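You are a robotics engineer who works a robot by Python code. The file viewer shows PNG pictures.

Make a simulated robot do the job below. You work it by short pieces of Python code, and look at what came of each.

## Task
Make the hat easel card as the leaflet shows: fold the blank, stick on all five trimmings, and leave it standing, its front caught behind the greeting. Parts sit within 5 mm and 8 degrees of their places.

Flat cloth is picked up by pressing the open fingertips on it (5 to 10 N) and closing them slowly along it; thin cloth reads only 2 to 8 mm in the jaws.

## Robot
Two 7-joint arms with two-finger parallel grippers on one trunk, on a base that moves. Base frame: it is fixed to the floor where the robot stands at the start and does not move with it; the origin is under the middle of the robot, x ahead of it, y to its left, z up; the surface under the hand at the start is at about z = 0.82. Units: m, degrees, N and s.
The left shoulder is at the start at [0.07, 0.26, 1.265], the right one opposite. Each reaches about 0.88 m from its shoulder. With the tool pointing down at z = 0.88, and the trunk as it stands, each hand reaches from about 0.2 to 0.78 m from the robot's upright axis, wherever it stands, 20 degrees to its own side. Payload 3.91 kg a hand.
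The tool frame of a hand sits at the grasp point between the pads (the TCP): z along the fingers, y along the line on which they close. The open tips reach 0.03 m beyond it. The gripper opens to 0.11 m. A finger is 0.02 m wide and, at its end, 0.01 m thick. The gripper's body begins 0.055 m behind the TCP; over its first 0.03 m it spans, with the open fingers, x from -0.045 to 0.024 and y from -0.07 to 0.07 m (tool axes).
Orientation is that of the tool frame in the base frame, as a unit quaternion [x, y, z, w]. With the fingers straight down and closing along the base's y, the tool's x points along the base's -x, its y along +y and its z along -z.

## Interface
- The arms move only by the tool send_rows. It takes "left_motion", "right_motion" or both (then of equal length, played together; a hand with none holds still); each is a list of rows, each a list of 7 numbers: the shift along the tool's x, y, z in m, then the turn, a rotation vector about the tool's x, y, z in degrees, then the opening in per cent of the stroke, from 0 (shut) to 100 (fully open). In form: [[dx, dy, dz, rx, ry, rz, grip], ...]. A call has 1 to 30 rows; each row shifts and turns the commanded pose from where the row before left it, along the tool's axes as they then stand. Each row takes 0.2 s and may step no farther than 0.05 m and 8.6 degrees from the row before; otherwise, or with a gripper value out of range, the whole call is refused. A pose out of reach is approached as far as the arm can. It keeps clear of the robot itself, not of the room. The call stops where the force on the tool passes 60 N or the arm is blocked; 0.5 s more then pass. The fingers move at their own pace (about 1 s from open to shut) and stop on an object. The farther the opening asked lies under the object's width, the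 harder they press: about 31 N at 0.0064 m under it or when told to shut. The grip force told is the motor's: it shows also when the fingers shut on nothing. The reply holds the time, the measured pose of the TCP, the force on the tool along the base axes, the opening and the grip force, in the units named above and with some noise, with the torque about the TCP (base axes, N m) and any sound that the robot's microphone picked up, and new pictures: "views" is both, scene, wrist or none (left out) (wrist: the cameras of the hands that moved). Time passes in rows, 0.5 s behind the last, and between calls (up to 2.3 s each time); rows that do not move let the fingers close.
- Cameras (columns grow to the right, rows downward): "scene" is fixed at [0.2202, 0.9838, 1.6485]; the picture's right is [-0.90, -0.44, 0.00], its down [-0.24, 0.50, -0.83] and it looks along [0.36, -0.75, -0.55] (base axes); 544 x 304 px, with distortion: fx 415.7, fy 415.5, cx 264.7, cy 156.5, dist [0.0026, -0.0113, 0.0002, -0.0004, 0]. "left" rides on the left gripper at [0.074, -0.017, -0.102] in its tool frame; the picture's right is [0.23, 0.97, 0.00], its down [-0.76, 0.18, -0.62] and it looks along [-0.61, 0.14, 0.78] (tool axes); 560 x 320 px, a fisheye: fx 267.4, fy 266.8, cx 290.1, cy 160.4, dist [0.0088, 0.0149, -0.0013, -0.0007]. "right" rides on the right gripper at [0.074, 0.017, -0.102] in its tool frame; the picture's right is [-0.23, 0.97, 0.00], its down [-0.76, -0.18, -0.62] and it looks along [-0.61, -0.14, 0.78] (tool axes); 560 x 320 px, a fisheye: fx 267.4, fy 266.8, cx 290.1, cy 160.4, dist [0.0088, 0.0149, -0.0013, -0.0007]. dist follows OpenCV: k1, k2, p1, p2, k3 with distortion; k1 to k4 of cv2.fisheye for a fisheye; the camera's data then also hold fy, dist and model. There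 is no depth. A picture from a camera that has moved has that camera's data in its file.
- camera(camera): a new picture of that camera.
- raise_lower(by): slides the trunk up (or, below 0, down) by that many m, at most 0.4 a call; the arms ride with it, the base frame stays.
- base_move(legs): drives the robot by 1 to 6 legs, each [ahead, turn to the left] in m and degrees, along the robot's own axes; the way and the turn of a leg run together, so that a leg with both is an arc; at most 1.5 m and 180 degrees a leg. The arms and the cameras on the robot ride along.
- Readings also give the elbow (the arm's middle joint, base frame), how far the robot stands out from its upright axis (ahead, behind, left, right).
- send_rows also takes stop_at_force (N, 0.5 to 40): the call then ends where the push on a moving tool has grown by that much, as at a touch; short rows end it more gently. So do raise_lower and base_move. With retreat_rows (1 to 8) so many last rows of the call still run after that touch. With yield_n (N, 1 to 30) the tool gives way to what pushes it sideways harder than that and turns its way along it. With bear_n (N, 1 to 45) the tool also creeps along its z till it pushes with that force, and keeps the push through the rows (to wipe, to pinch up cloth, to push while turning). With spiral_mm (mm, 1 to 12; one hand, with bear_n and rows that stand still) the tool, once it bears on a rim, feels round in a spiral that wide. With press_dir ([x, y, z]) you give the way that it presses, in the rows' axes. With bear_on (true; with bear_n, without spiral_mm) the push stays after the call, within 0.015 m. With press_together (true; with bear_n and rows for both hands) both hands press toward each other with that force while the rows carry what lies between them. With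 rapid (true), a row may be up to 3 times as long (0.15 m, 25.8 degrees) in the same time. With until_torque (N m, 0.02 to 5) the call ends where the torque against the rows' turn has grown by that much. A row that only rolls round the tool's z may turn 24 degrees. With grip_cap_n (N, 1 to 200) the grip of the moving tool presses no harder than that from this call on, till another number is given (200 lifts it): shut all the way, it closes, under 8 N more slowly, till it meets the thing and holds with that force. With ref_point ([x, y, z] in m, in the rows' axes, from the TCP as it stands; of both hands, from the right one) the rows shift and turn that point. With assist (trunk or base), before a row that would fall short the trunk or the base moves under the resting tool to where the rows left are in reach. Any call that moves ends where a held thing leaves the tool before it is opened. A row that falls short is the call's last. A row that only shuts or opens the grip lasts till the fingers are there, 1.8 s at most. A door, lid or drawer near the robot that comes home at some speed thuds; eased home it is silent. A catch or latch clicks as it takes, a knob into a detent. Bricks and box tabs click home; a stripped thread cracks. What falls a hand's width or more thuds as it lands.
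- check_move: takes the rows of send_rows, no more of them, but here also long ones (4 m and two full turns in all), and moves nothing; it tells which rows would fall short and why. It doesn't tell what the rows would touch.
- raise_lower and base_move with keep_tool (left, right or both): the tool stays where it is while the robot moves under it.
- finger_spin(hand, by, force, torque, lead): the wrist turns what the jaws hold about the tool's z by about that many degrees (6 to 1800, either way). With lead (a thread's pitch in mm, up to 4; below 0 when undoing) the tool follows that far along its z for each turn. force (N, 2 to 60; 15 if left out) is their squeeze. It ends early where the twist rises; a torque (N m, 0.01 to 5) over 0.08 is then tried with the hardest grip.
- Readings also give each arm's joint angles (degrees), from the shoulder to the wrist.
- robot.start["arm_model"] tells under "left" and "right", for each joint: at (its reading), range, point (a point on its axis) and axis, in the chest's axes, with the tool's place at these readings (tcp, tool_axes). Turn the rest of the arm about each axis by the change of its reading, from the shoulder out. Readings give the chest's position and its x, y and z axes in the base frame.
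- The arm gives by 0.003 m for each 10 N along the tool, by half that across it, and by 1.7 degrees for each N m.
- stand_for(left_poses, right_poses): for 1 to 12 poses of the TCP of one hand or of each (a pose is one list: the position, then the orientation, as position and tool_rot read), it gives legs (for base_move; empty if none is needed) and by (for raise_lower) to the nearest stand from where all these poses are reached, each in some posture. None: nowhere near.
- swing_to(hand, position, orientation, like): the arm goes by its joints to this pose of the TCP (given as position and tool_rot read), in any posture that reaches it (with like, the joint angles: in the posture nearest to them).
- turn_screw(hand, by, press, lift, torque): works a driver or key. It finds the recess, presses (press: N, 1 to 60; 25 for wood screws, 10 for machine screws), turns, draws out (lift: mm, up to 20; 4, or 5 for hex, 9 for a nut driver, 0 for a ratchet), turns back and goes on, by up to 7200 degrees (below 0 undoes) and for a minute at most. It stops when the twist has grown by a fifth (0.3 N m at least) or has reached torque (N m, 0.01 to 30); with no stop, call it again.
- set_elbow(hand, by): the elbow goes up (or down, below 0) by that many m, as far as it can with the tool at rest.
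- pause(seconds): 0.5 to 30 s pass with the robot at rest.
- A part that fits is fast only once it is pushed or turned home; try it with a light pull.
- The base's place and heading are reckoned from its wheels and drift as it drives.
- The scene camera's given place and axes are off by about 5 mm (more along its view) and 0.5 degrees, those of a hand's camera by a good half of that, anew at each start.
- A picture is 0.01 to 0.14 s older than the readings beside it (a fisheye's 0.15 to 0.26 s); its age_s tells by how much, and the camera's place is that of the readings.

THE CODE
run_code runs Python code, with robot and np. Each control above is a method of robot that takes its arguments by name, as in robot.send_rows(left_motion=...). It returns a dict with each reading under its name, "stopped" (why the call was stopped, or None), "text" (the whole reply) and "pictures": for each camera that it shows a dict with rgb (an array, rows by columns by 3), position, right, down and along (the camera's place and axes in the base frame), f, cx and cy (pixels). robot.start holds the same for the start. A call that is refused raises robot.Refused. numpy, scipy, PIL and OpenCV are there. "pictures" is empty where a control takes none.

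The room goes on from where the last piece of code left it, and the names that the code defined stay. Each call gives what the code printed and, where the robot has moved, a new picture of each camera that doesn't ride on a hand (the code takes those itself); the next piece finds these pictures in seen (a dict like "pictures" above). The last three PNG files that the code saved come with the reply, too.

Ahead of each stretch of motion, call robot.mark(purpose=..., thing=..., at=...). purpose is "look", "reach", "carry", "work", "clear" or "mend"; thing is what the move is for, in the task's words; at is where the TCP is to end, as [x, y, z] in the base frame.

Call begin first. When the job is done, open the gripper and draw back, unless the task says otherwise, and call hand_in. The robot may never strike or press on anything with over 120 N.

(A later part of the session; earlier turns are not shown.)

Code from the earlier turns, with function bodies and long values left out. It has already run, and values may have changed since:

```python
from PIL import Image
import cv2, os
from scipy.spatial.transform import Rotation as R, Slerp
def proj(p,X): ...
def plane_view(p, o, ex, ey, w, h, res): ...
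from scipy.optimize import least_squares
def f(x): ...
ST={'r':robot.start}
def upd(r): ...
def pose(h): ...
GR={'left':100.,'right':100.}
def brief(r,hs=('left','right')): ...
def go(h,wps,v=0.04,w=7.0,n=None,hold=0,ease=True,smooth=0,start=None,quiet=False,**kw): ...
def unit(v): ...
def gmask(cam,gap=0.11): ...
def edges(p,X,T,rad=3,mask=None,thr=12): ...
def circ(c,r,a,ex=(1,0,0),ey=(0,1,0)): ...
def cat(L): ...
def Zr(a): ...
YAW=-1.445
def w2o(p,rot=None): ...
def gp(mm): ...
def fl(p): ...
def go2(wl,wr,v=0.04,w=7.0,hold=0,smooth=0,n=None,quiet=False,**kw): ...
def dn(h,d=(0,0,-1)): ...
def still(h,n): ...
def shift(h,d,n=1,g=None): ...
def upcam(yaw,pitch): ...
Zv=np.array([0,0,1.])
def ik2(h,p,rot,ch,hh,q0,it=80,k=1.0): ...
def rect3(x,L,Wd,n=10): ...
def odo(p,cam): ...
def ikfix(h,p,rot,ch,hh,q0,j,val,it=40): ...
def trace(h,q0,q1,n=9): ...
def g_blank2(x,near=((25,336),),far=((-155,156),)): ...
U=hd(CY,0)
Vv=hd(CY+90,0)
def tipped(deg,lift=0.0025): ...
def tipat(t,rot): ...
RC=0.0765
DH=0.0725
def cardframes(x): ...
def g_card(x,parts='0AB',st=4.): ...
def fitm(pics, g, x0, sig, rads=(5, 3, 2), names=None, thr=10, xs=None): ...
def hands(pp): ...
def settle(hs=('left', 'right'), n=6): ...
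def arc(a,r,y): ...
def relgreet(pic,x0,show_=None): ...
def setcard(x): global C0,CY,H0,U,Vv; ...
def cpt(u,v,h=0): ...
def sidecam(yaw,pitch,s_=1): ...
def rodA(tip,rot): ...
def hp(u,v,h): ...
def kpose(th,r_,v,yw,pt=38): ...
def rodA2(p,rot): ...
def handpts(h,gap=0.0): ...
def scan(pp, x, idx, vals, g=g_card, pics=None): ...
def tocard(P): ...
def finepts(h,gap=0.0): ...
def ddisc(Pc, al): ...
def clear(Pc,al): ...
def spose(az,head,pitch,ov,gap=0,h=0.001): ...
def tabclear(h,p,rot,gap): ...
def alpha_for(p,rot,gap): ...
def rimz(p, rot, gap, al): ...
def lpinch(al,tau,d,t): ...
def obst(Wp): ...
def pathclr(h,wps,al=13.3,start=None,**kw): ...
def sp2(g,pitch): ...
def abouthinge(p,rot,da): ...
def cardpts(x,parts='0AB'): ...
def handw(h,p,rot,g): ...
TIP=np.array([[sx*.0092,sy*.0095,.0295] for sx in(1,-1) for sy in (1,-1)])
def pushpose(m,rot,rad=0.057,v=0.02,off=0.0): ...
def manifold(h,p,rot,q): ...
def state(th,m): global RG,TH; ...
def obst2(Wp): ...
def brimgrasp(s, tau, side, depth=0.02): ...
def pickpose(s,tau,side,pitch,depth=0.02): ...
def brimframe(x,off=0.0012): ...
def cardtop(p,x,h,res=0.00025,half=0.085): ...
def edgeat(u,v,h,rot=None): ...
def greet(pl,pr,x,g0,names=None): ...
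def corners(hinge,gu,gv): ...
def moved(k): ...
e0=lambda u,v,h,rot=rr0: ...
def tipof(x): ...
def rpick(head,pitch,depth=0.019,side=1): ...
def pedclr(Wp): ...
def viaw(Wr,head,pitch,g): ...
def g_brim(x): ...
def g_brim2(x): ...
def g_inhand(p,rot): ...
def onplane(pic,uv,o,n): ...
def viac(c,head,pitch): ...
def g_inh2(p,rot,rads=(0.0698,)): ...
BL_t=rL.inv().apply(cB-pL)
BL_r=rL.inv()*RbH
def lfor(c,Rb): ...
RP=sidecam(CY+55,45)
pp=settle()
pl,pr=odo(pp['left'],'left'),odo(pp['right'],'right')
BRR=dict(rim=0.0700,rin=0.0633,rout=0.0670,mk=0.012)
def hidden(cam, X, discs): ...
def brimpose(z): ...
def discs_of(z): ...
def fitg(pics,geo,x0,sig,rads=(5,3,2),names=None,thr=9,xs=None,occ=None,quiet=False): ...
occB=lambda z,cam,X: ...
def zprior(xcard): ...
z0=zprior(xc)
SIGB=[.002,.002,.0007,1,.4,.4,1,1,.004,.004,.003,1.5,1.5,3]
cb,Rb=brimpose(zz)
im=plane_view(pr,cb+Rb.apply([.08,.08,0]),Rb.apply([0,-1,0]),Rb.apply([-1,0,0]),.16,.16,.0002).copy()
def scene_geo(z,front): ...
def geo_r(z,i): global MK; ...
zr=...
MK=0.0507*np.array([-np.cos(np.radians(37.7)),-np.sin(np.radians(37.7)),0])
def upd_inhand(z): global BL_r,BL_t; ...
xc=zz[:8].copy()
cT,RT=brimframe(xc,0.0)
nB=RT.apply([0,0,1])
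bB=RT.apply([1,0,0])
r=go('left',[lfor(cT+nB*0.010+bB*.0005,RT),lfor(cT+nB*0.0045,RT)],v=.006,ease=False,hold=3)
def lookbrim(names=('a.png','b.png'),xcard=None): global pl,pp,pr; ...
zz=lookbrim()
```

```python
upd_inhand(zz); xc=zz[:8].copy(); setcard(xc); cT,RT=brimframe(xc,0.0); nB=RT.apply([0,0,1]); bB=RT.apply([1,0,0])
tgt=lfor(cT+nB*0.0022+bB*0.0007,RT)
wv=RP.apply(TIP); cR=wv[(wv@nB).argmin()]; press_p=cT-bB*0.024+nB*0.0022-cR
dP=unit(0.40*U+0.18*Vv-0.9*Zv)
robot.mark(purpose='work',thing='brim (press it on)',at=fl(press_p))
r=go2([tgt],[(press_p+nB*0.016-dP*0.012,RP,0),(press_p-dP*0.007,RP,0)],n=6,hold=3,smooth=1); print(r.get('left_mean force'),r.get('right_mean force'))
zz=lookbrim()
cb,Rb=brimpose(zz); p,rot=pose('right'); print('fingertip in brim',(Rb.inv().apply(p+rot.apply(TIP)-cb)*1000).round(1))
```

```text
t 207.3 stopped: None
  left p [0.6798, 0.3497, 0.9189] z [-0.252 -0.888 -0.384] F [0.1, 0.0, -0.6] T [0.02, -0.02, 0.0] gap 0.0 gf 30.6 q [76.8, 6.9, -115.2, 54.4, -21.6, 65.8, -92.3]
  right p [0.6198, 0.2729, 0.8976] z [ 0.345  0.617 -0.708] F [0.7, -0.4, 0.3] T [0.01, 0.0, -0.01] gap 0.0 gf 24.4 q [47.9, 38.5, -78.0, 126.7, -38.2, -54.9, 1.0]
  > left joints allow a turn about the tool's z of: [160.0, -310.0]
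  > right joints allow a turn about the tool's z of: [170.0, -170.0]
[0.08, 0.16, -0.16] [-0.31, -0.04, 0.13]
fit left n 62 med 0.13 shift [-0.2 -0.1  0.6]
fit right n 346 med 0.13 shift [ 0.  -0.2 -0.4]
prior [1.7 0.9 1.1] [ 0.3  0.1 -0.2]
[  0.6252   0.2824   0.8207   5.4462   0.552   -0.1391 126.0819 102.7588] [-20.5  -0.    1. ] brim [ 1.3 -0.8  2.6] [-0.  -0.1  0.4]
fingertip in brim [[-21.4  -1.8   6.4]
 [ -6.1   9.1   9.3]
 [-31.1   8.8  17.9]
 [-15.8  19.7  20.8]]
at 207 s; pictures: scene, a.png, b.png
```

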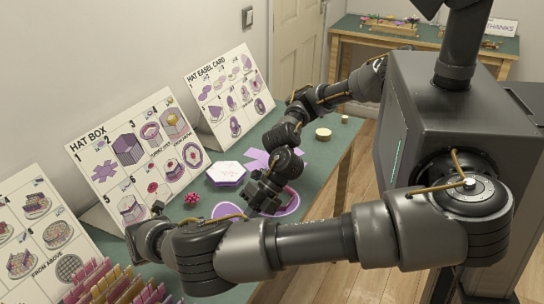

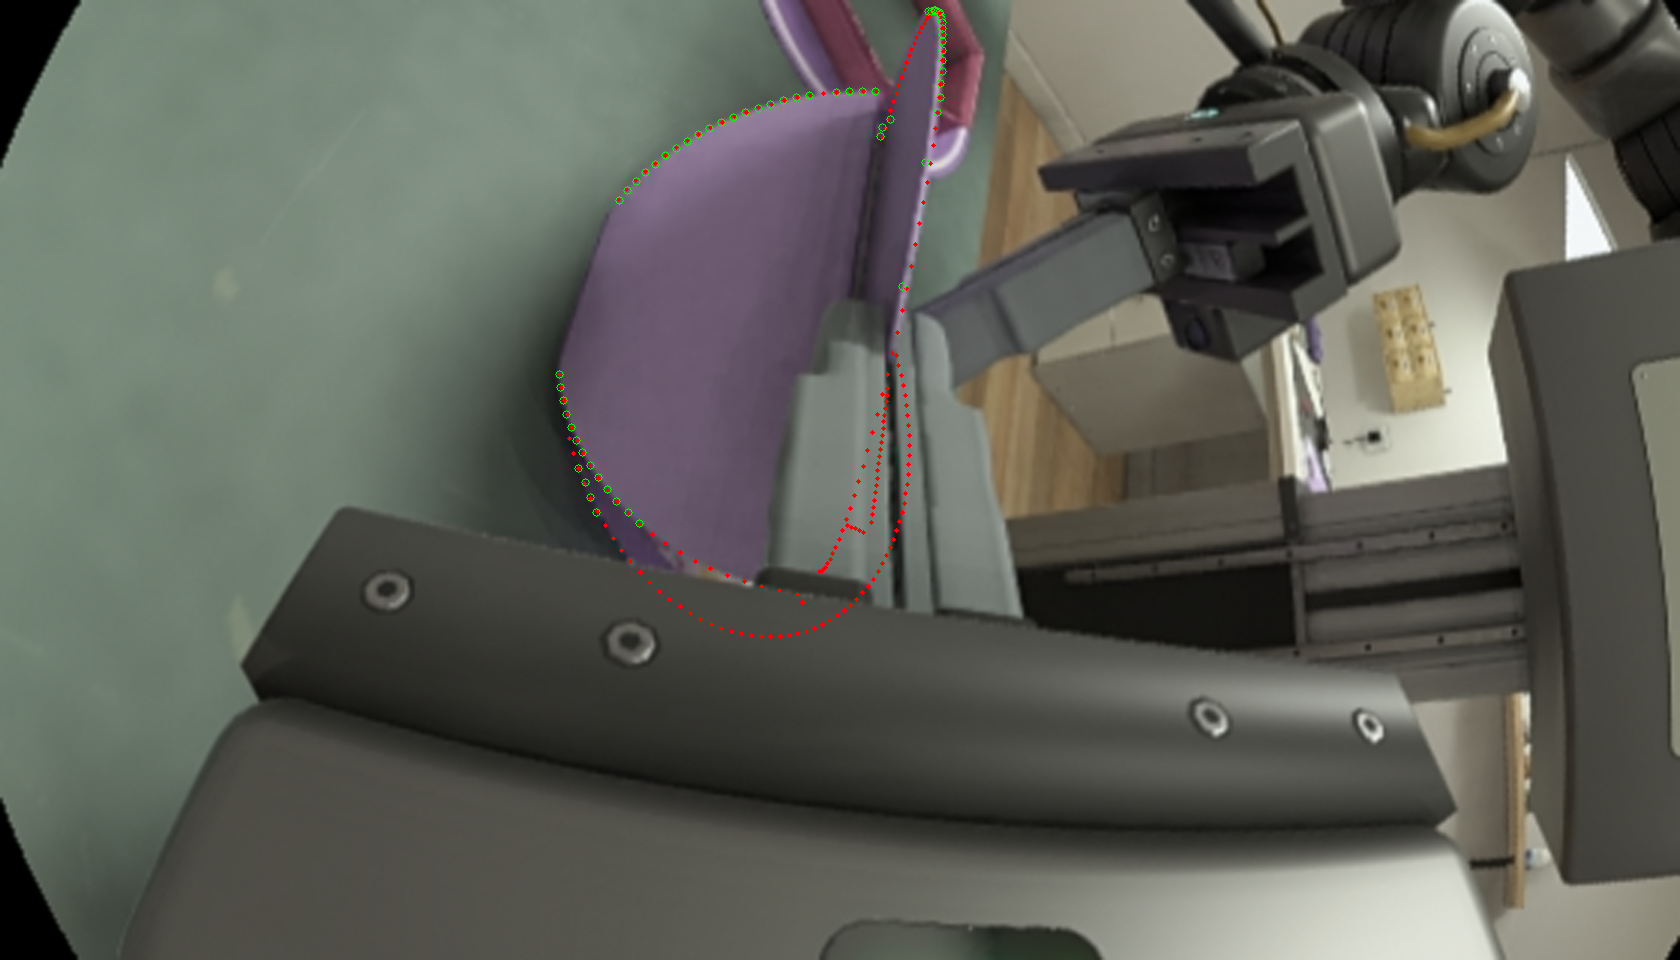

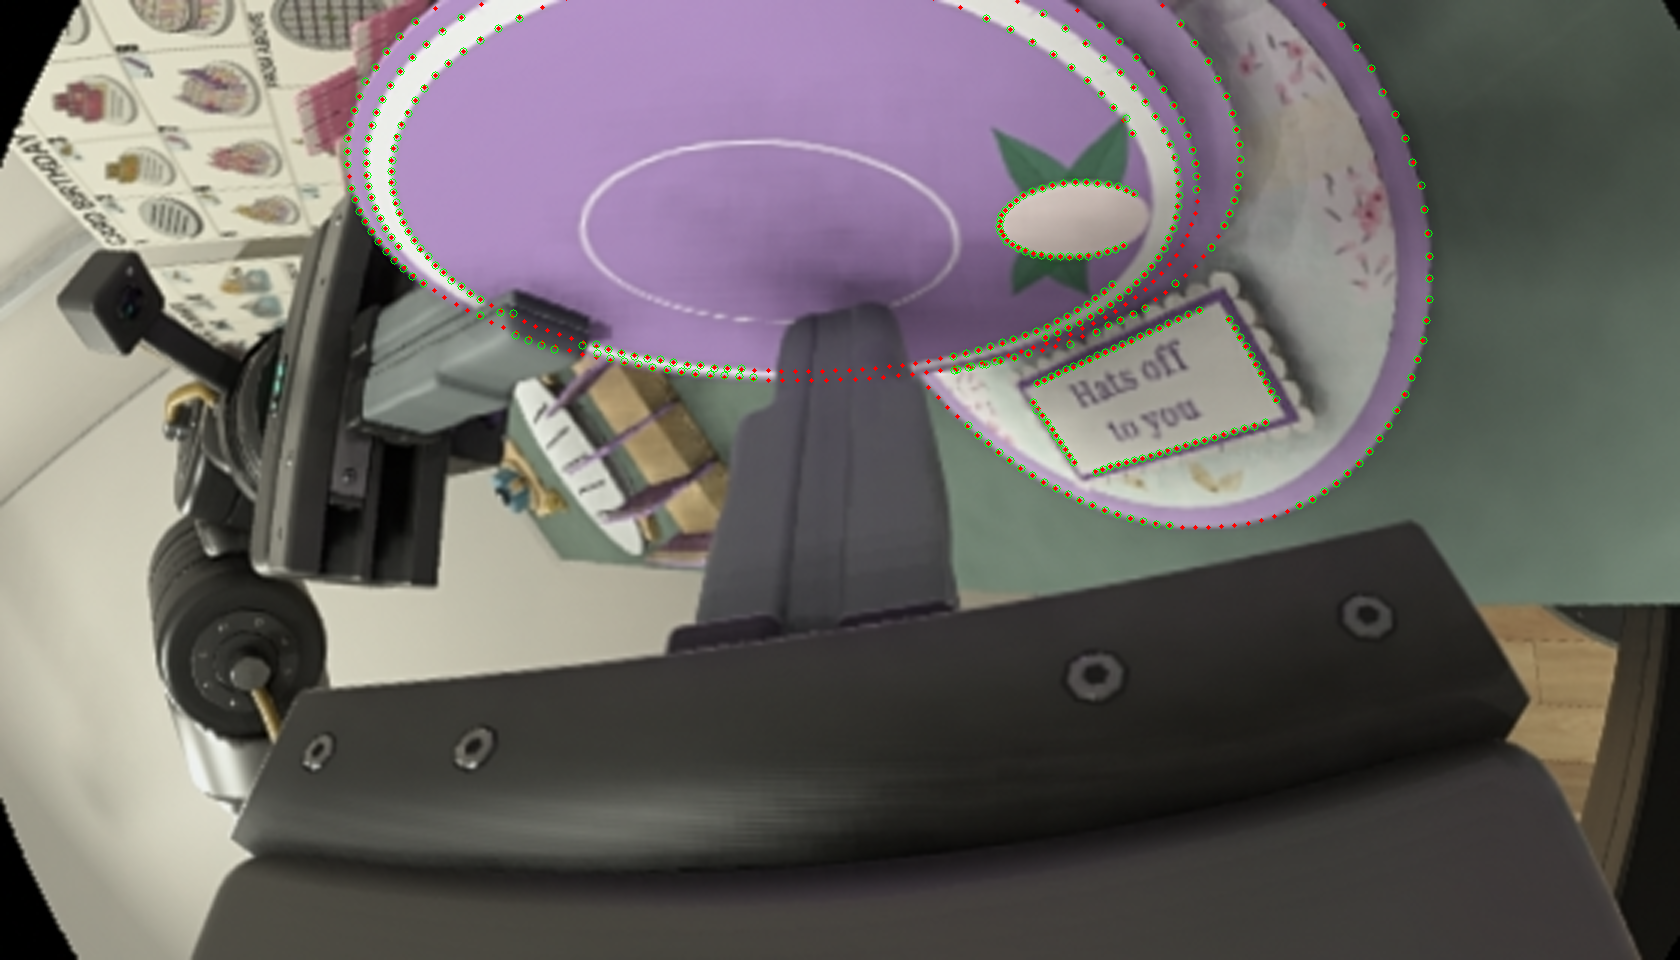

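```python
xc=zz[:8].copy()
r=upd(robot.send_rows(left_motion=shift('left',-0.0007*Zv+0.0004*Vv,3),right_motion=shift('right',dP*0.0065,3))); brief(r)
r=upd(robot.send_rows(right_motion=still('right',8),bear_n=7,press_dir=dn('right',dP))); brief(r); print(r.get('left_mean force'),r.get('right_mean force'))
zz=lookbrim()
cb,Rb=brimpose(zz); p,rot=pose('right'); print('fingertip in brim',(Rb.inv().apply(p+rot.apply(TIP)-cb)*1000).round(1)[0])
```

```text
t 208.2 stopped: None
  left p [0.6798, 0.3496, 0.919] z [-0.252 -0.888 -0.384] F [0.1, 0.2, -0.3] T [0.01, -0.04, 0.0] gap 0.0 gf 30.1 q [76.8, 7.0, -115.2, 54.4, -21.6, 65.8, -92.3]
  right p [0.6221, 0.2739, 0.8906] z [ 0.345  0.617 -0.708] F [-0.2, -1.0, 0.1] T [-0.04, 0.0, 0.02] gap 0.0 gf 23.9 q [46.7, 38.4, -77.7, 125.5, -36.0, -54.5, -1.9]
  > left joints allow a turn about the tool's z of: [160.0, -310.0]
  > right joints allow a turn about the tool's z of: [180.0, -170.0]
t 210.0 stopped: None
  left p [0.6794, 0.3495, 0.9187] z [-0.246 -0.888 -0.388] F [2.2, 1.9, -3.4] T [0.24, -0.11, 0.03] gap 0.0 gf 29.9 q [76.9, 7.3, -115.1, 54.9, -21.5, 65.1, -92.5]
  right p [0.624, 0.2751, 0.8889] z [ 0.344  0.621 -0.704] F [-3.1, -2.4, 5.6] T [0.01, -0.02, 0.01] gap 0.0 gf 23.5 q [46.1, 38.5, -77.5, 125.0, -34.7, -54.2, -3.4]
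  > right joints allow a turn about the tool's z of: [180.0, -170.0]
[1.65, 1.16, -2.62] [-1.8, -0.95, 5.02]
fit left n 63 med 0.09 shift [0.4 0.  0.1]
fit right n 342 med 0.13 shift [-0.6  0.  -0.2]
prior [0.9 0.6 1.4] [ 0.5 -0.5 -0. ]
[  0.6258   0.2823   0.8208   5.8337   0.3947  -0.0502 126.2477 102.7173] [-20.6  -0.    0.8] brim [ 0.6 -0.5  1.9] [ 0.1 -0.8  0.3]
fingertip in brim [-25.2  -0.7  -0.8]
at 210 s; pictures: scene, a.png, b.png
```

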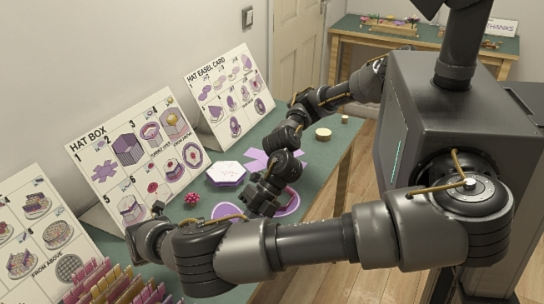

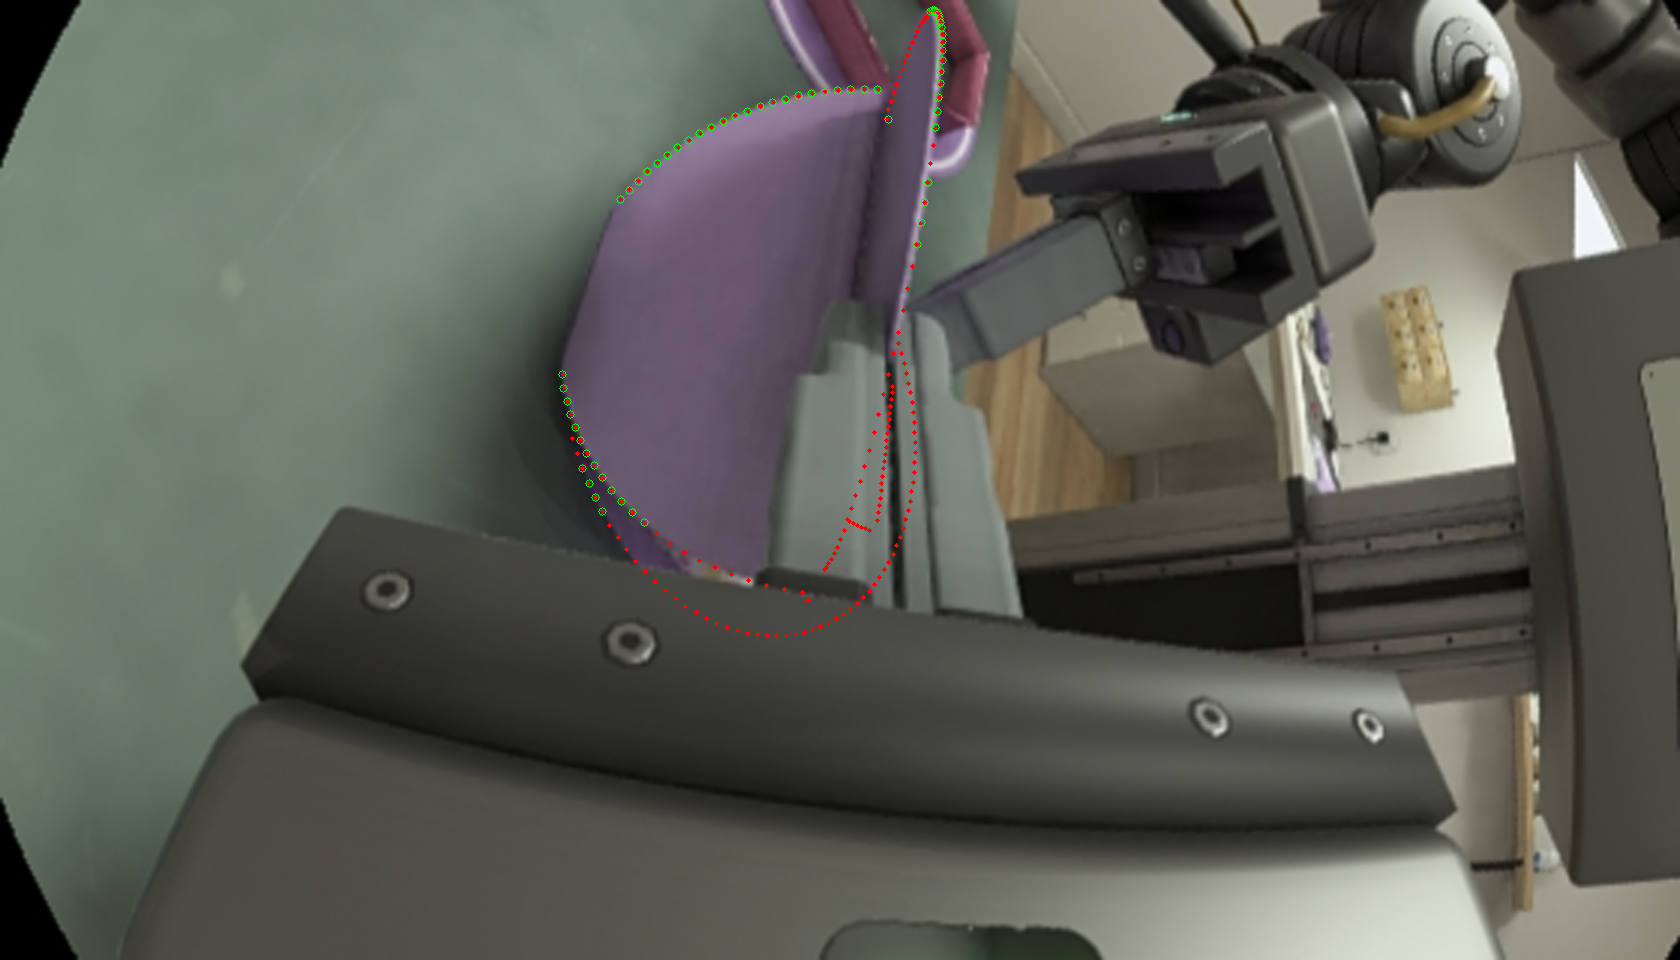

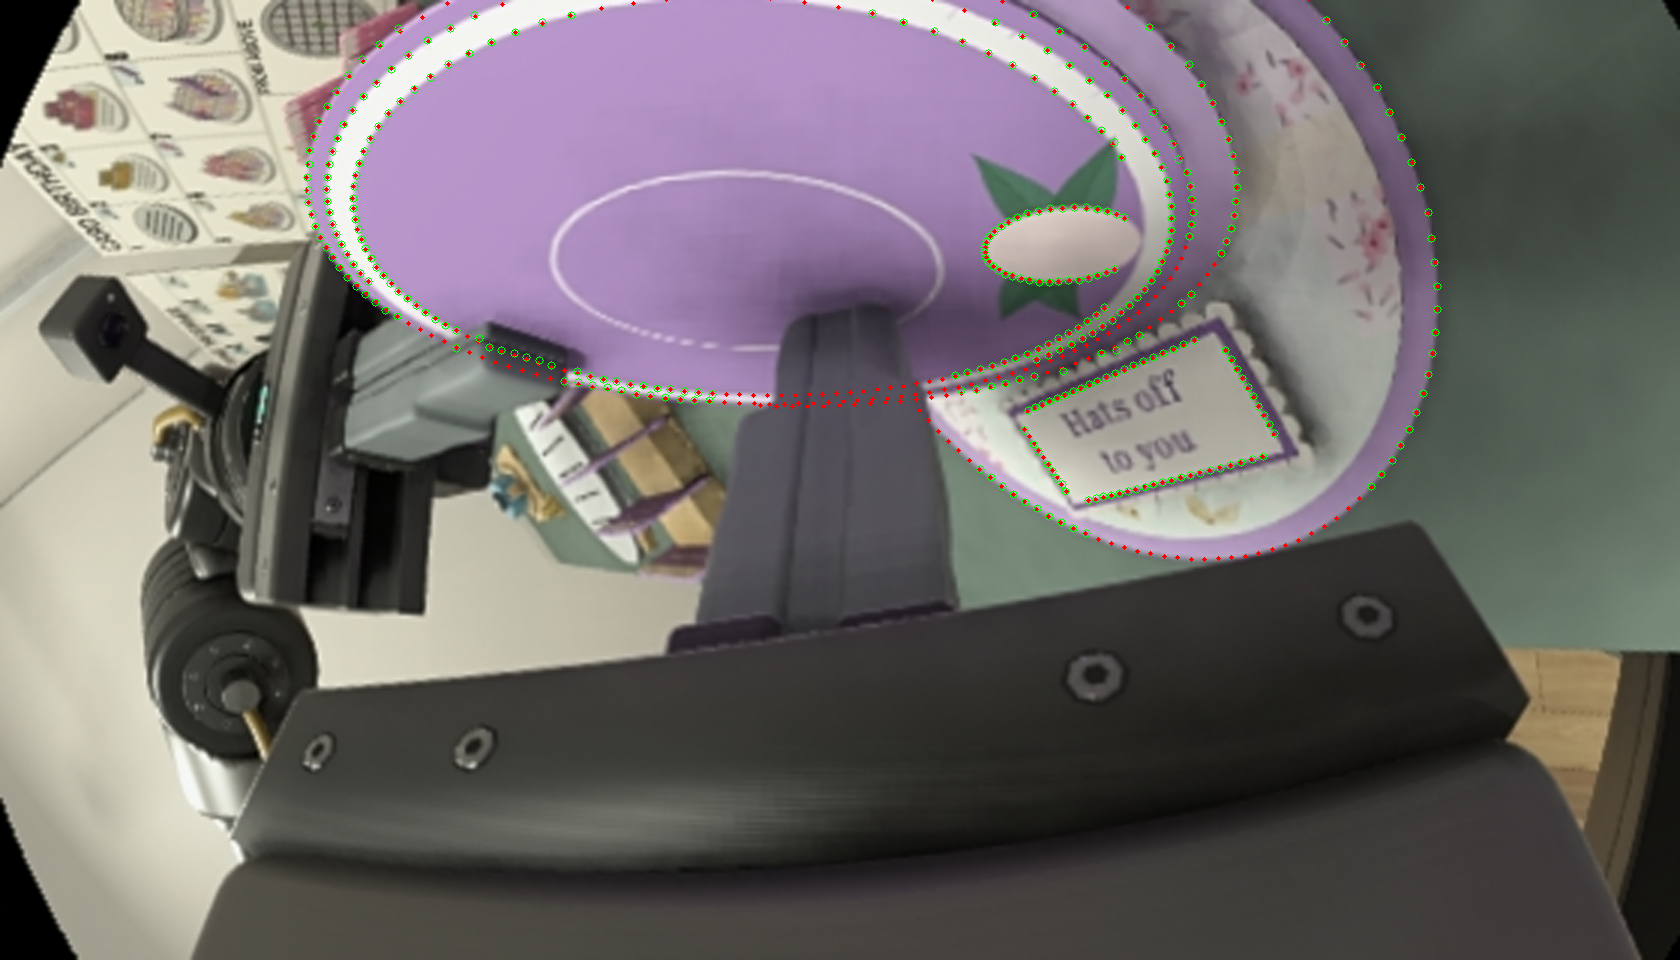

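```python
xc=zz[:8].copy(); upd_inhand(zz)
r=upd(robot.send_rows(left_motion=[[0,0,0,0,0,0,gp(8)]]*3)); GR['left']=gp(8); brief(r); print(r.get('left_mean force'),r.get('right_mean force'))
dP=unit(0.36*U+0.08*Vv-0.93*Zv)
r=upd(robot.send_rows(right_motion=still('right',10),bear_n=10,press_dir=dn('right',dP))); brief(r); print(r.get('left_mean force'),r.get('right_mean force'))
def lookcard(z0,names=('a.png','b.png'),sig=None,rads=(3.5,2.5,2,1.5),use=('left','right')):
    global pl,pr,pp
    pp=settle(); pl,pr=odo(pp['left'],'left'),odo(pp['right'],'right')
    P=[(p,c) for p,c in ((pl,'left'),(pr,'right')) if c in use]; cb,Rb=brimpose(z0); fr=[Rb.inv().apply(p['position']-cb)[2]>0.01 for p,c in P]
    z=fitg(P,lambda z,i:scene_geo(z,fr[i]),z0,SIGB if sig is None else sig,rads=rads,names=names,occ=occB)
    print(z[:8].round(4),tipof(z[:8]),'brim',(z[8:11]*1000).round(1),z[11:].round(1)); return z
zz=lookcard(zz)
```

```text
t 211.5 stopped: None
  left p [0.6787, 0.3473, 0.9196] z [-0.26  -0.887 -0.382] F [0.5, 0.1, -0.3] T [-0.01, -0.04, 0.0] gap 0.0079 gf 0.0 q [76.8, 6.7, -115.4, 54.0, -21.5, 66.3, -92.5]
  right p [0.6243, 0.2754, 0.8886] z [ 0.344  0.621 -0.704] F [-1.6, -1.5, 5.2] T [0.07, -0.04, -0.01] gap 0.0 gf 23.8 q [46.0, 38.4, -77.5, 124.9, -34.6, -54.1, -3.6]
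  > left joints allow a turn about the tool's z of: [160.0, -310.0]
[0.72, 0.29, -0.6] [-1.6, -0.87, 5.35]
t 213.7 stopped: None
  left p [0.6783, 0.3474, 0.9199] z [-0.26  -0.887 -0.382] F [-0.2, -0.3, 0.3] T [0.01, 0.0, 0.0] gap 0.0079 gf 0.0 q [76.8, 6.7, -115.4, 54.0, -21.5, 66.2, -92.5]
  right p [0.6237, 0.2755, 0.887] z [ 0.345  0.625 -0.7  ] F [-2.7, -0.7, 9.0] T [0.09, -0.09, 0.03] gap 0.0 gf 24.2 q [45.5, 38.6, -77.3, 124.6, -33.4, -53.8, -5.0]
  > right joints allow a turn about the tool's z of: [180.0, -170.0]
[-0.16, 0.01, 0.18] [-2.32, -0.6, 8.11]
fit left n 62 med 0.1 shift [ 0.3  1.  -0. ]
fit right n 289 med 0.14 shift [-0.5 -1.1  0.1]
[  0.6269   0.2827   0.8208   5.641    0.4028   0.2001 126.2321 100.2304] [-23.   0.   3.] brim [ 0.5 -0.1  1.9] [ 0.1 -3.3  0.1]
at 214 s; pictures: scene, a.png, b.png
```

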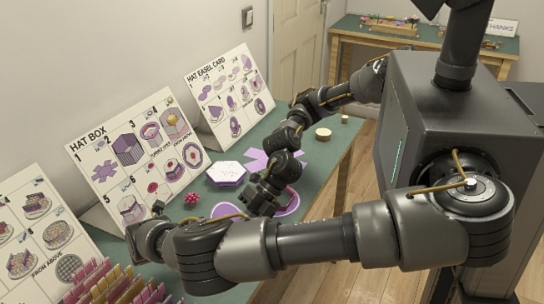

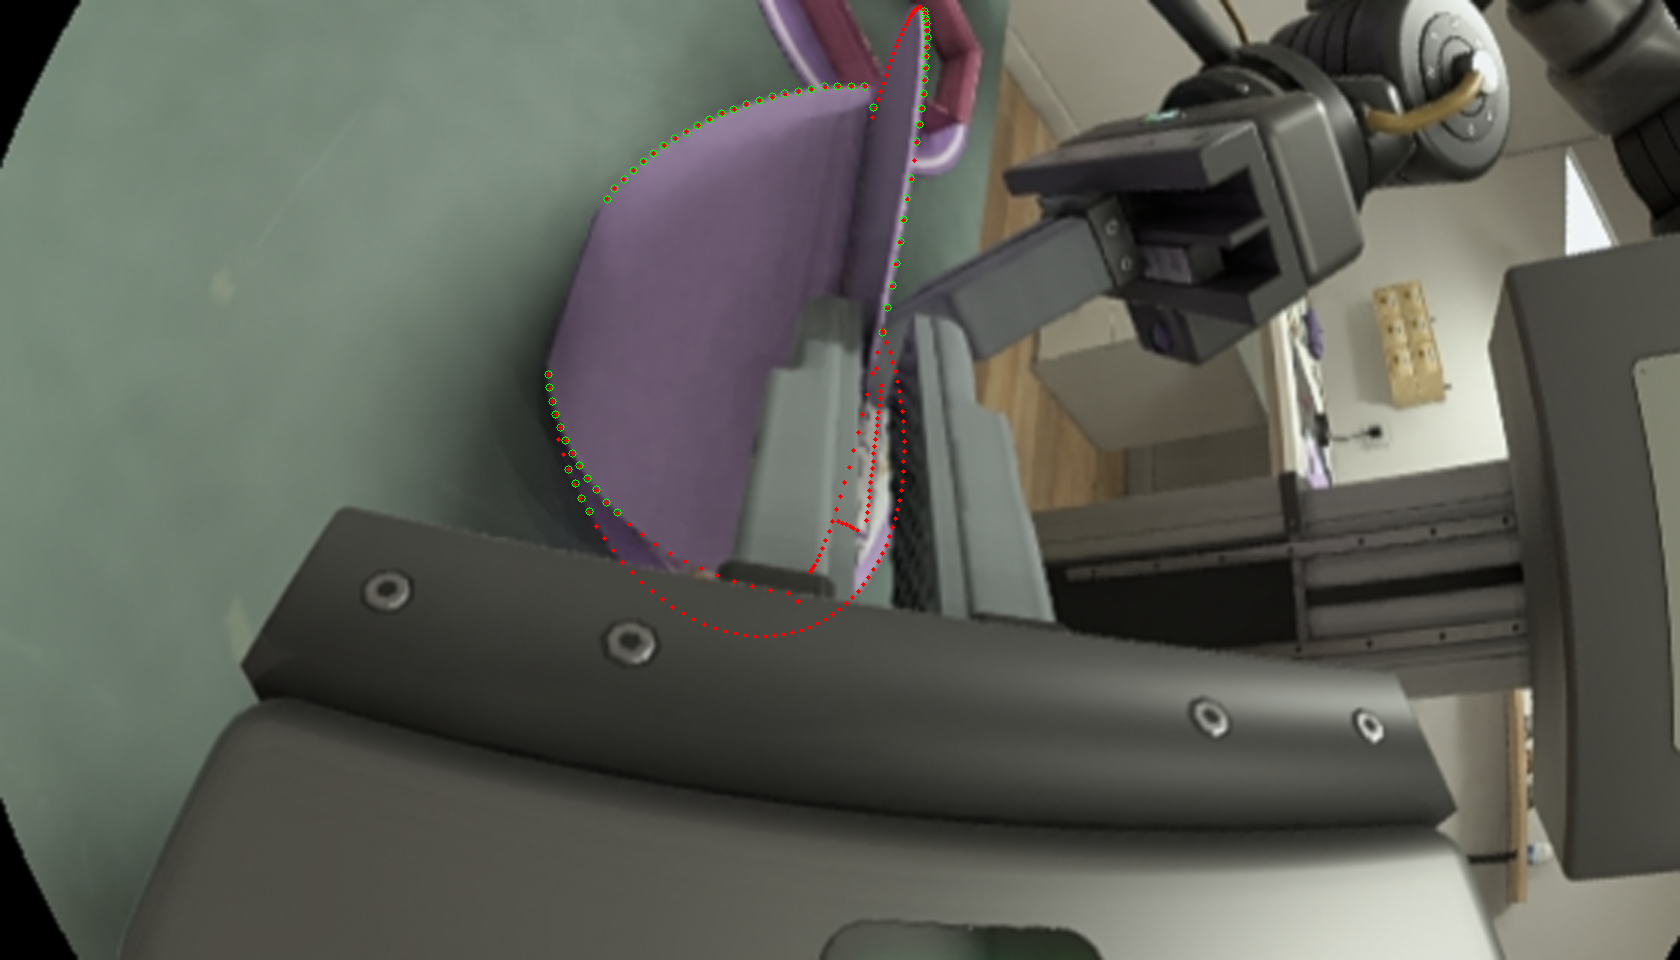

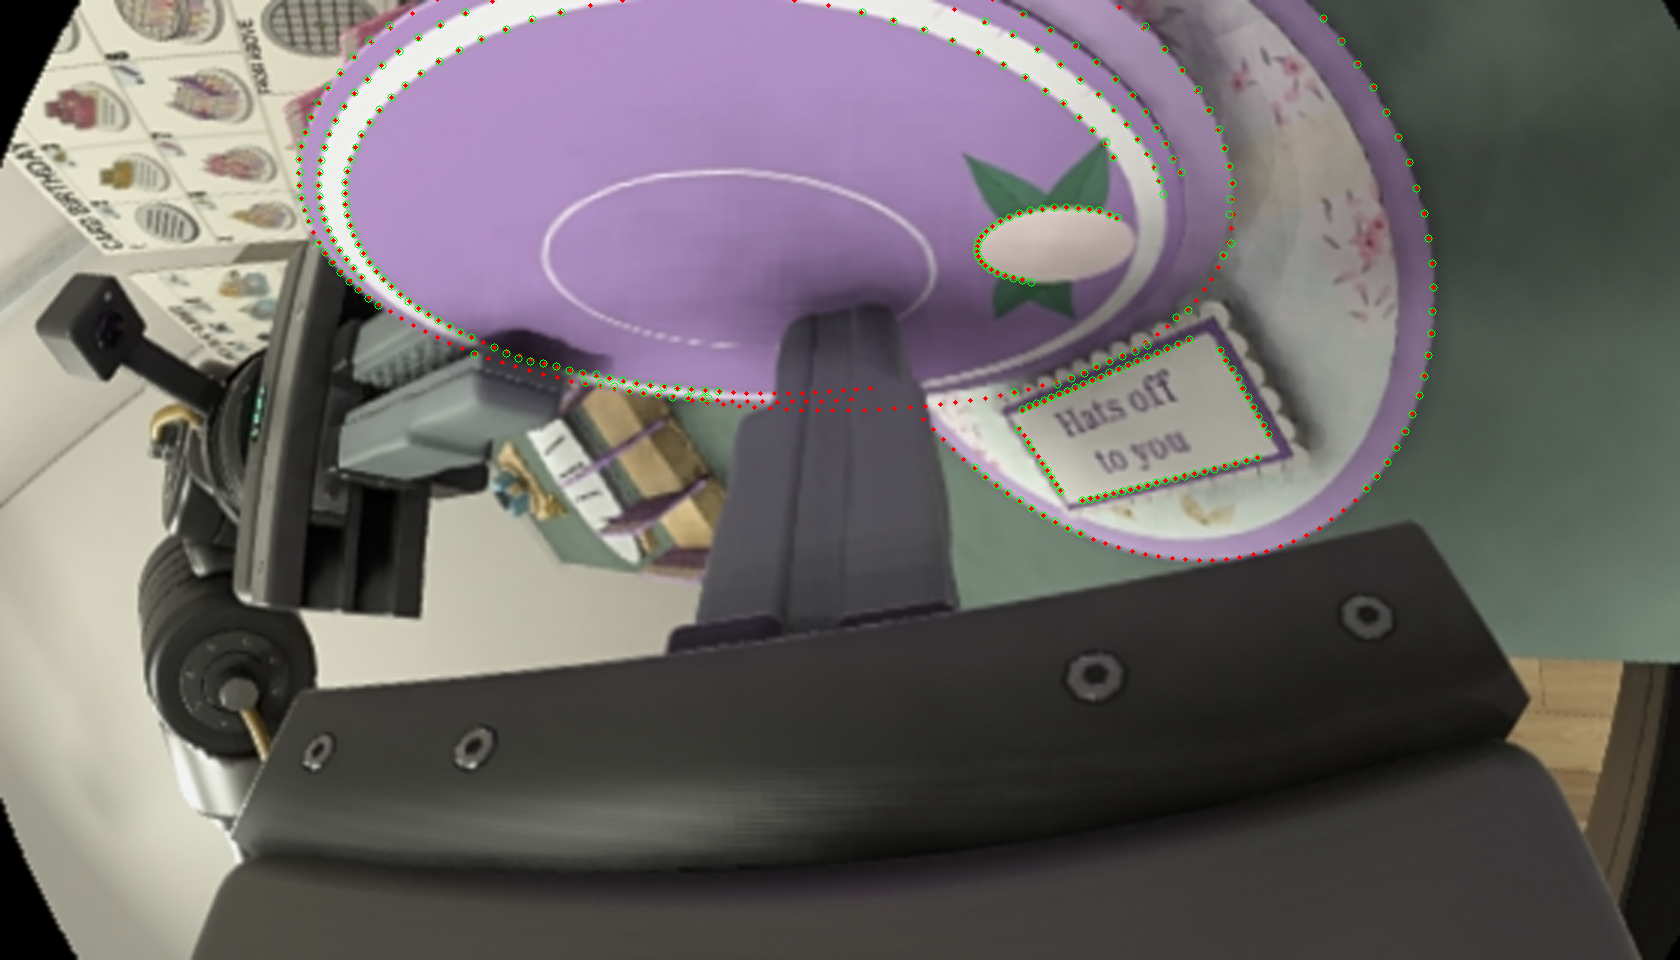

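```python
z0=zz.copy(); z0[7]=102.7; z0[12]=0
SIGT=[.002,.002,.0005,1,.3,.3,.5,.3,.002,.002,.0005,.3,.3,1.5]
zz=lookcard(z0,names=None,sig=SIGT,rads=(2,1.5,1.5))
p0,r0=pose('right'); cb,Rb=brimpose(zz); nB=Rb.apply([0,0,1])
robot.mark(purpose='clear',thing='brim',at=fl(p0-dP*0.02+nB*0.02))
r=go('right',[(p0-dP*0.004,r0,0),(p0-dP*0.012+nB*0.006,r0,0),(p0-dP*0.02+nB*0.02-0.01*Vv,r0,0)],n=5,hold=2)
zz=lookcard(zz,sig=SIGT,rads=(3,2,1.5))
cb,Rb=brimpose(zz); pL,rL=pose('left'); print('brim in left tool',rL.inv().apply(cb-pL)*1000,(rL.inv()*Rb).apply([0,0,1]).round(4),'was',BL_t*1000,BL_r.apply([0,0,1]).round(4))
```

```text
fit left n 56 med 0.21 shift [0.4 1.2 1. ]
fit right n 344 med 0.14 shift [-0.4 -1.2 -0.6]
[  0.627    0.2826   0.8207   5.6355   0.6371   0.0503 126.3703 102.6618] [-20.6   0.    0.6] brim [ 0.5 -0.3  1.6] [ 0.1 -0.3  0.4]
t 215.2 stopped: None
  right p [0.6034, 0.2623, 0.9147] z [ 0.345  0.618 -0.707] F [-0.6, 0.4, -0.3] T [0.02, 0.0, 0.02] gap 0.0 gf 23.8 q [50.8, 38.8, -79.1, 132.1, -45.0, -57.6, 10.4]
  > right joints allow a turn about the tool's z of: [160.0, -180.0]
fit left n 61 med 0.09 shift [0.1 0.4 0.6]
fit right n 342 med 0.11 shift [-0.2 -0.4 -0.8]
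[  0.6274   0.2827   0.8207   5.6484   0.4406  -0.1431 126.0483 102.7698] [-20.5   0.    1. ] brim [ 0.5 -0.2  1.6] [ 0.2 -0.4  0.4]
brim in left tool [-9.40568035 -2.67417942 76.30543536] [0.0045 0.9999 0.0157] was [-10.04808196  -0.34476048  79.0115852 ] [0.0011 0.9999 0.0119]
at 215 s; pictures: scene, a.png, b.png
```

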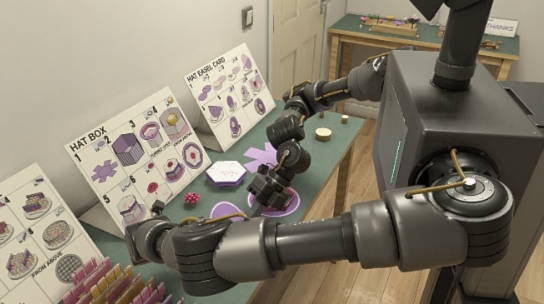

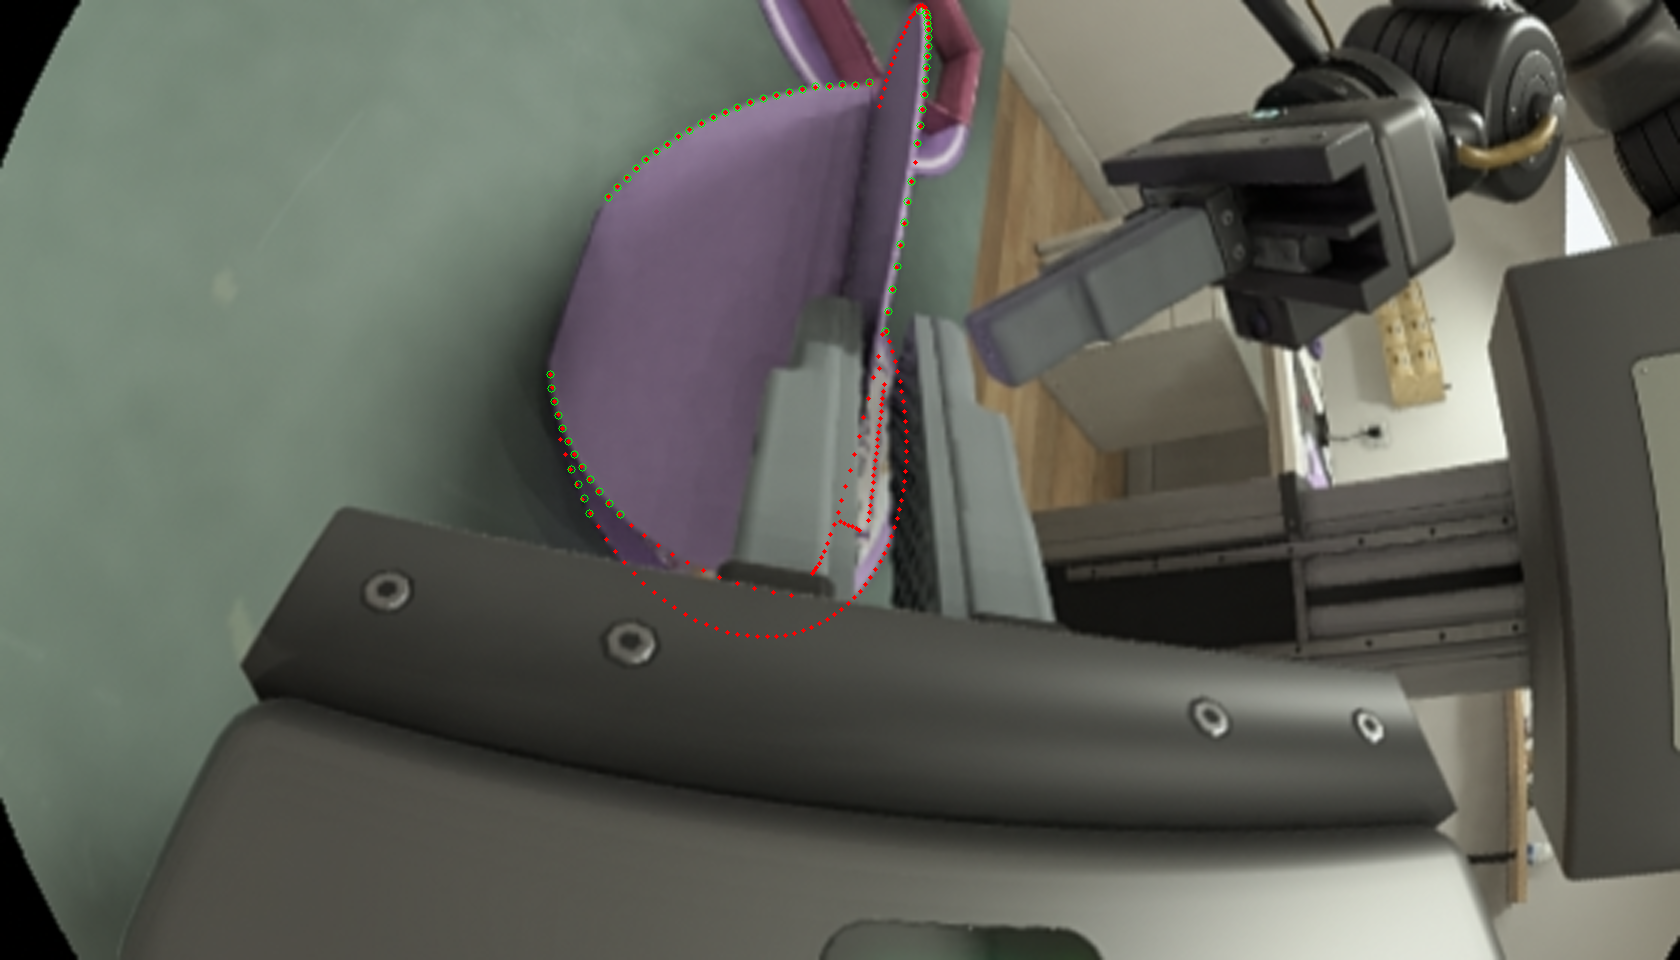

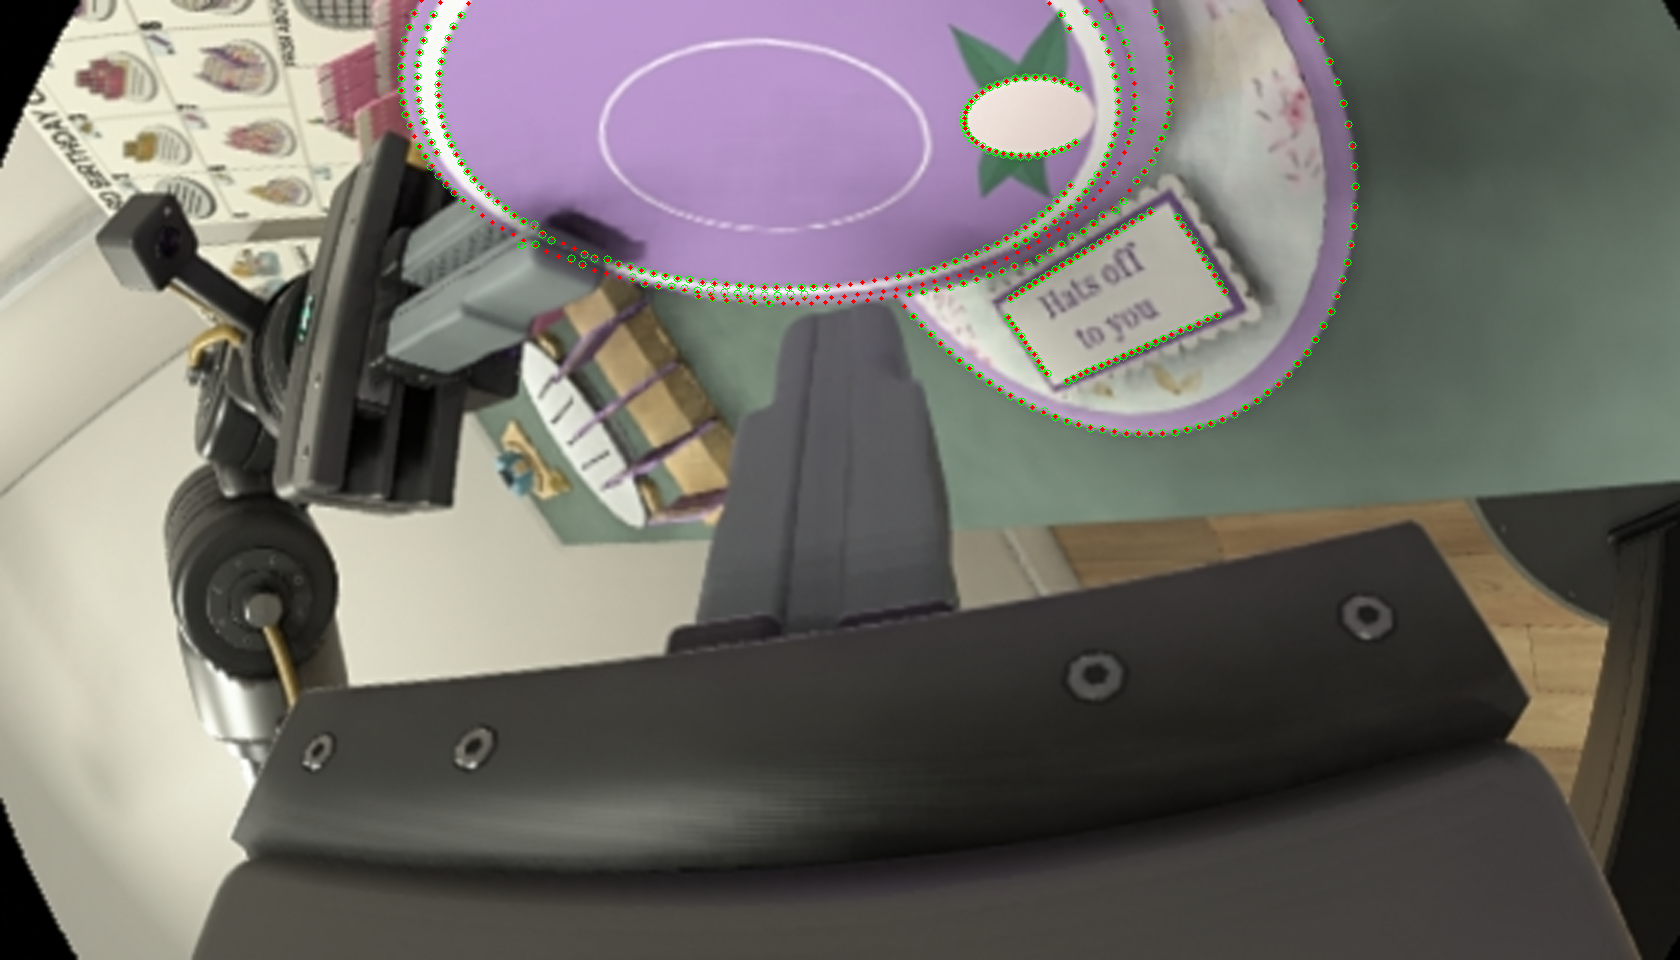

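```python
r=ST['r']; ch=np.array(r['chest position']); hh=r['robot x, y, heading'][2]; xc=zz[:8].copy(); setcard(xc); cb,Rb=brimpose(zz)
CR=w2o([0.780,-0.512,0.849])+[.001,.003,0]; FLW=w2o([0.678,-0.512,0.849])+[.001,.003,0]
def part_tool(psi,chi,tip_h,side=1):
    # tool in the part's frame (x top, y left, z out): wrist leans psi toward the part's bottom; chi turns the closing axis; tip centre at tip_h
    rot=Zr(chi)*(upcam(0,90-psi) if side==1 else upcam(0,90-psi)*Zr(180)); return np.array([0,0,tip_h])-rot.apply([0,0,.03]),rot
for name,P0,tgt in (('crown',CR,np.zeros(3)),('flower',FLW,MK)):
  for psi,chi in [(0,0),(10,0),(18,0),(25,0),(20,-25),(20,25),(25,45)]:
    g,gr=part_tool(psi,chi,0.007); pa,ra=P0+Zr(YAW).apply(g),Zr(YAW)*gr; pb,rb=cb+Rb.apply(tgt+g),Rb*gr
    A=min((ik2('right',pa,ra,ch,hh,q0) for q0 in ([0,60,-30,40,0,-60,60],[60,90,-90,40,-60,0,30])),key=lambda a:a[1]*10-a[2]); B=min((ik2('right',pb,rb,ch,hh,q0) for q0 in ([40,30,-80,125,-70,-50,60],[-10,10,-60,120,60,-40,-40],[10,20,-60,120,-40,-70,60])),key=lambda a:a[1]*10-a[2])
    print(name,psi,chi,'pick',A[:3],'place',rb.apply([0,0,1]).round(2),B)
```

```text
crown 0 0 pick (array([ 42.,  58.,  43.,  16.,   0., -83., 134.]), 11.4, 14) place [ 0.76  0.08 -0.65] (array([  38.,   18.,  -75.,  120.,  -24., -112.,  -72.]), 0.0, 3, array([ 0.57, -0.02,  0.98]))
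crown 10 0 pick (array([ 38.,  51.,  56.,  31.,  22., -84., 109.]), 0.0, 29) place [ 0.86  0.09 -0.51] (array([  51.,   17.,  -97.,  118.,  -21., -115.,  -56.]), 0.6, 0, array([0.62, 0.  , 1.03]))
crown 18 0 pick (array([ 41.,  49.,  66.,  36.,  40., -80.,  85.]), 0.0, 34) place [ 0.92  0.1  -0.38] (array([  58.,   13., -111.,  116.,  -18., -115.,  -46.]), 21.1, 0, array([0.64, 0.03, 1.05]))
crown 25 0 pick (array([ 47.,  86., -87.,  48., -28.,  26., -89.]), 0.0, 46) place [ 0.96  0.1  -0.26] (array([  61.,    9., -119.,  112.,  -18., -115.,  -39.]), 42.0, 0, array([0.64, 0.06, 1.06]))
crown 20 -25 pick (array([ 56.,  84., -89.,  49., -43.,  12., -70.]), 0.0, 41) place [ 0.93 -0.05 -0.37] (array([  56.,   10., -110.,  111.,  -10., -115.,  -30.]), 49.8, 0, array([0.62, 0.05, 1.04]))
crown 20 25 pick (array([ 37.,  54.,  71.,  27.,   8., -85.,  89.]), 0.0, 25) place [ 0.9   0.24 -0.37] (array([  60.,   16., -112.,  119.,  -30., -114.,  -58.]), 0.0, 1, array([0.65, 0.02, 1.07]))
crown 25 45 pick (array([ 35.,  60.,  78.,  17.,   0., -86.,  75.]), 22.6, 15) place [ 0.85  0.39 -0.36] (array([ -8.,   3., -47., 121.,  51., -35., 122.]), 0.0, 23, array([ 0.29, -0.02,  0.88]))
flower 0 0 pick (array([  72.,   82., -112.,   38.,  -62.,   28., -106.]), 0.0, 22) place [ 0.76  0.08 -0.65] (array([  36.,   22.,  -80.,  123.,  -29., -111.,  -62.]), 0.0, 4, array([ 0.57, -0.05,  0.97]))
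flower 10 0 pick (array([ 35.,  93., -79.,  59., -41.,  24., -91.]), 0.0, 43) place [ 0.86  0.09 -0.51] (array([  50.,   19., -104.,  120.,  -23., -115.,  -46.]), 7.7, 0, array([ 0.62, -0.01,  1.02]))
flower 18 0 pick (array([ 34.,  98., -89.,  68., -19.,  23., -80.]), 0.0, 49) place [ 0.92  0.1  -0.38] (array([  56.,   14., -117.,  117.,  -21., -115.,  -38.]), 33.2, 0, array([0.63, 0.02, 1.04]))
flower 25 0 pick (array([ 32., 100., -96.,  72.,  -2.,  20., -73.]), 0.0, 47) place [ 0.96  0.1  -0.26] (array([  57.,   10., -124.,  113.,  -20., -115.,  -32.]), 57.2, 0, array([0.63, 0.05, 1.04]))
flower 20 -25 pick (array([ 39., 100., -91.,  75., -24.,   8., -56.]), 0.0, 47) place [ 0.93 -0.05 -0.37] (array([  -5.,   -8.,  -57.,  107.,   84.,  -16., -172.]), 40.0, 0, array([0.28, 0.06, 0.89]))
flower 20 25 pick (array([  26.,   95.,  -87.,   58.,  -12.,   38., -101.]), 0.0, 52) place [ 0.9   0.24 -0.37] (array([  58.,   16., -119.,  119.,  -33., -115.,  -49.]), 12.5, 0, array([0.64, 0.01, 1.05]))
flower 25 45 pick (array([  20.,   54.,  101.,   35.,  -36., -102.,   98.]), 0.0, 13) place [ 0.85  0.39 -0.36] (array([-14.,   8., -46., 121.,  47., -30., 129.]), 0.0, 23, array([ 0.27, -0.07,  0.89]))
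at 215 s; pictures: none, as the robot has not moved
```

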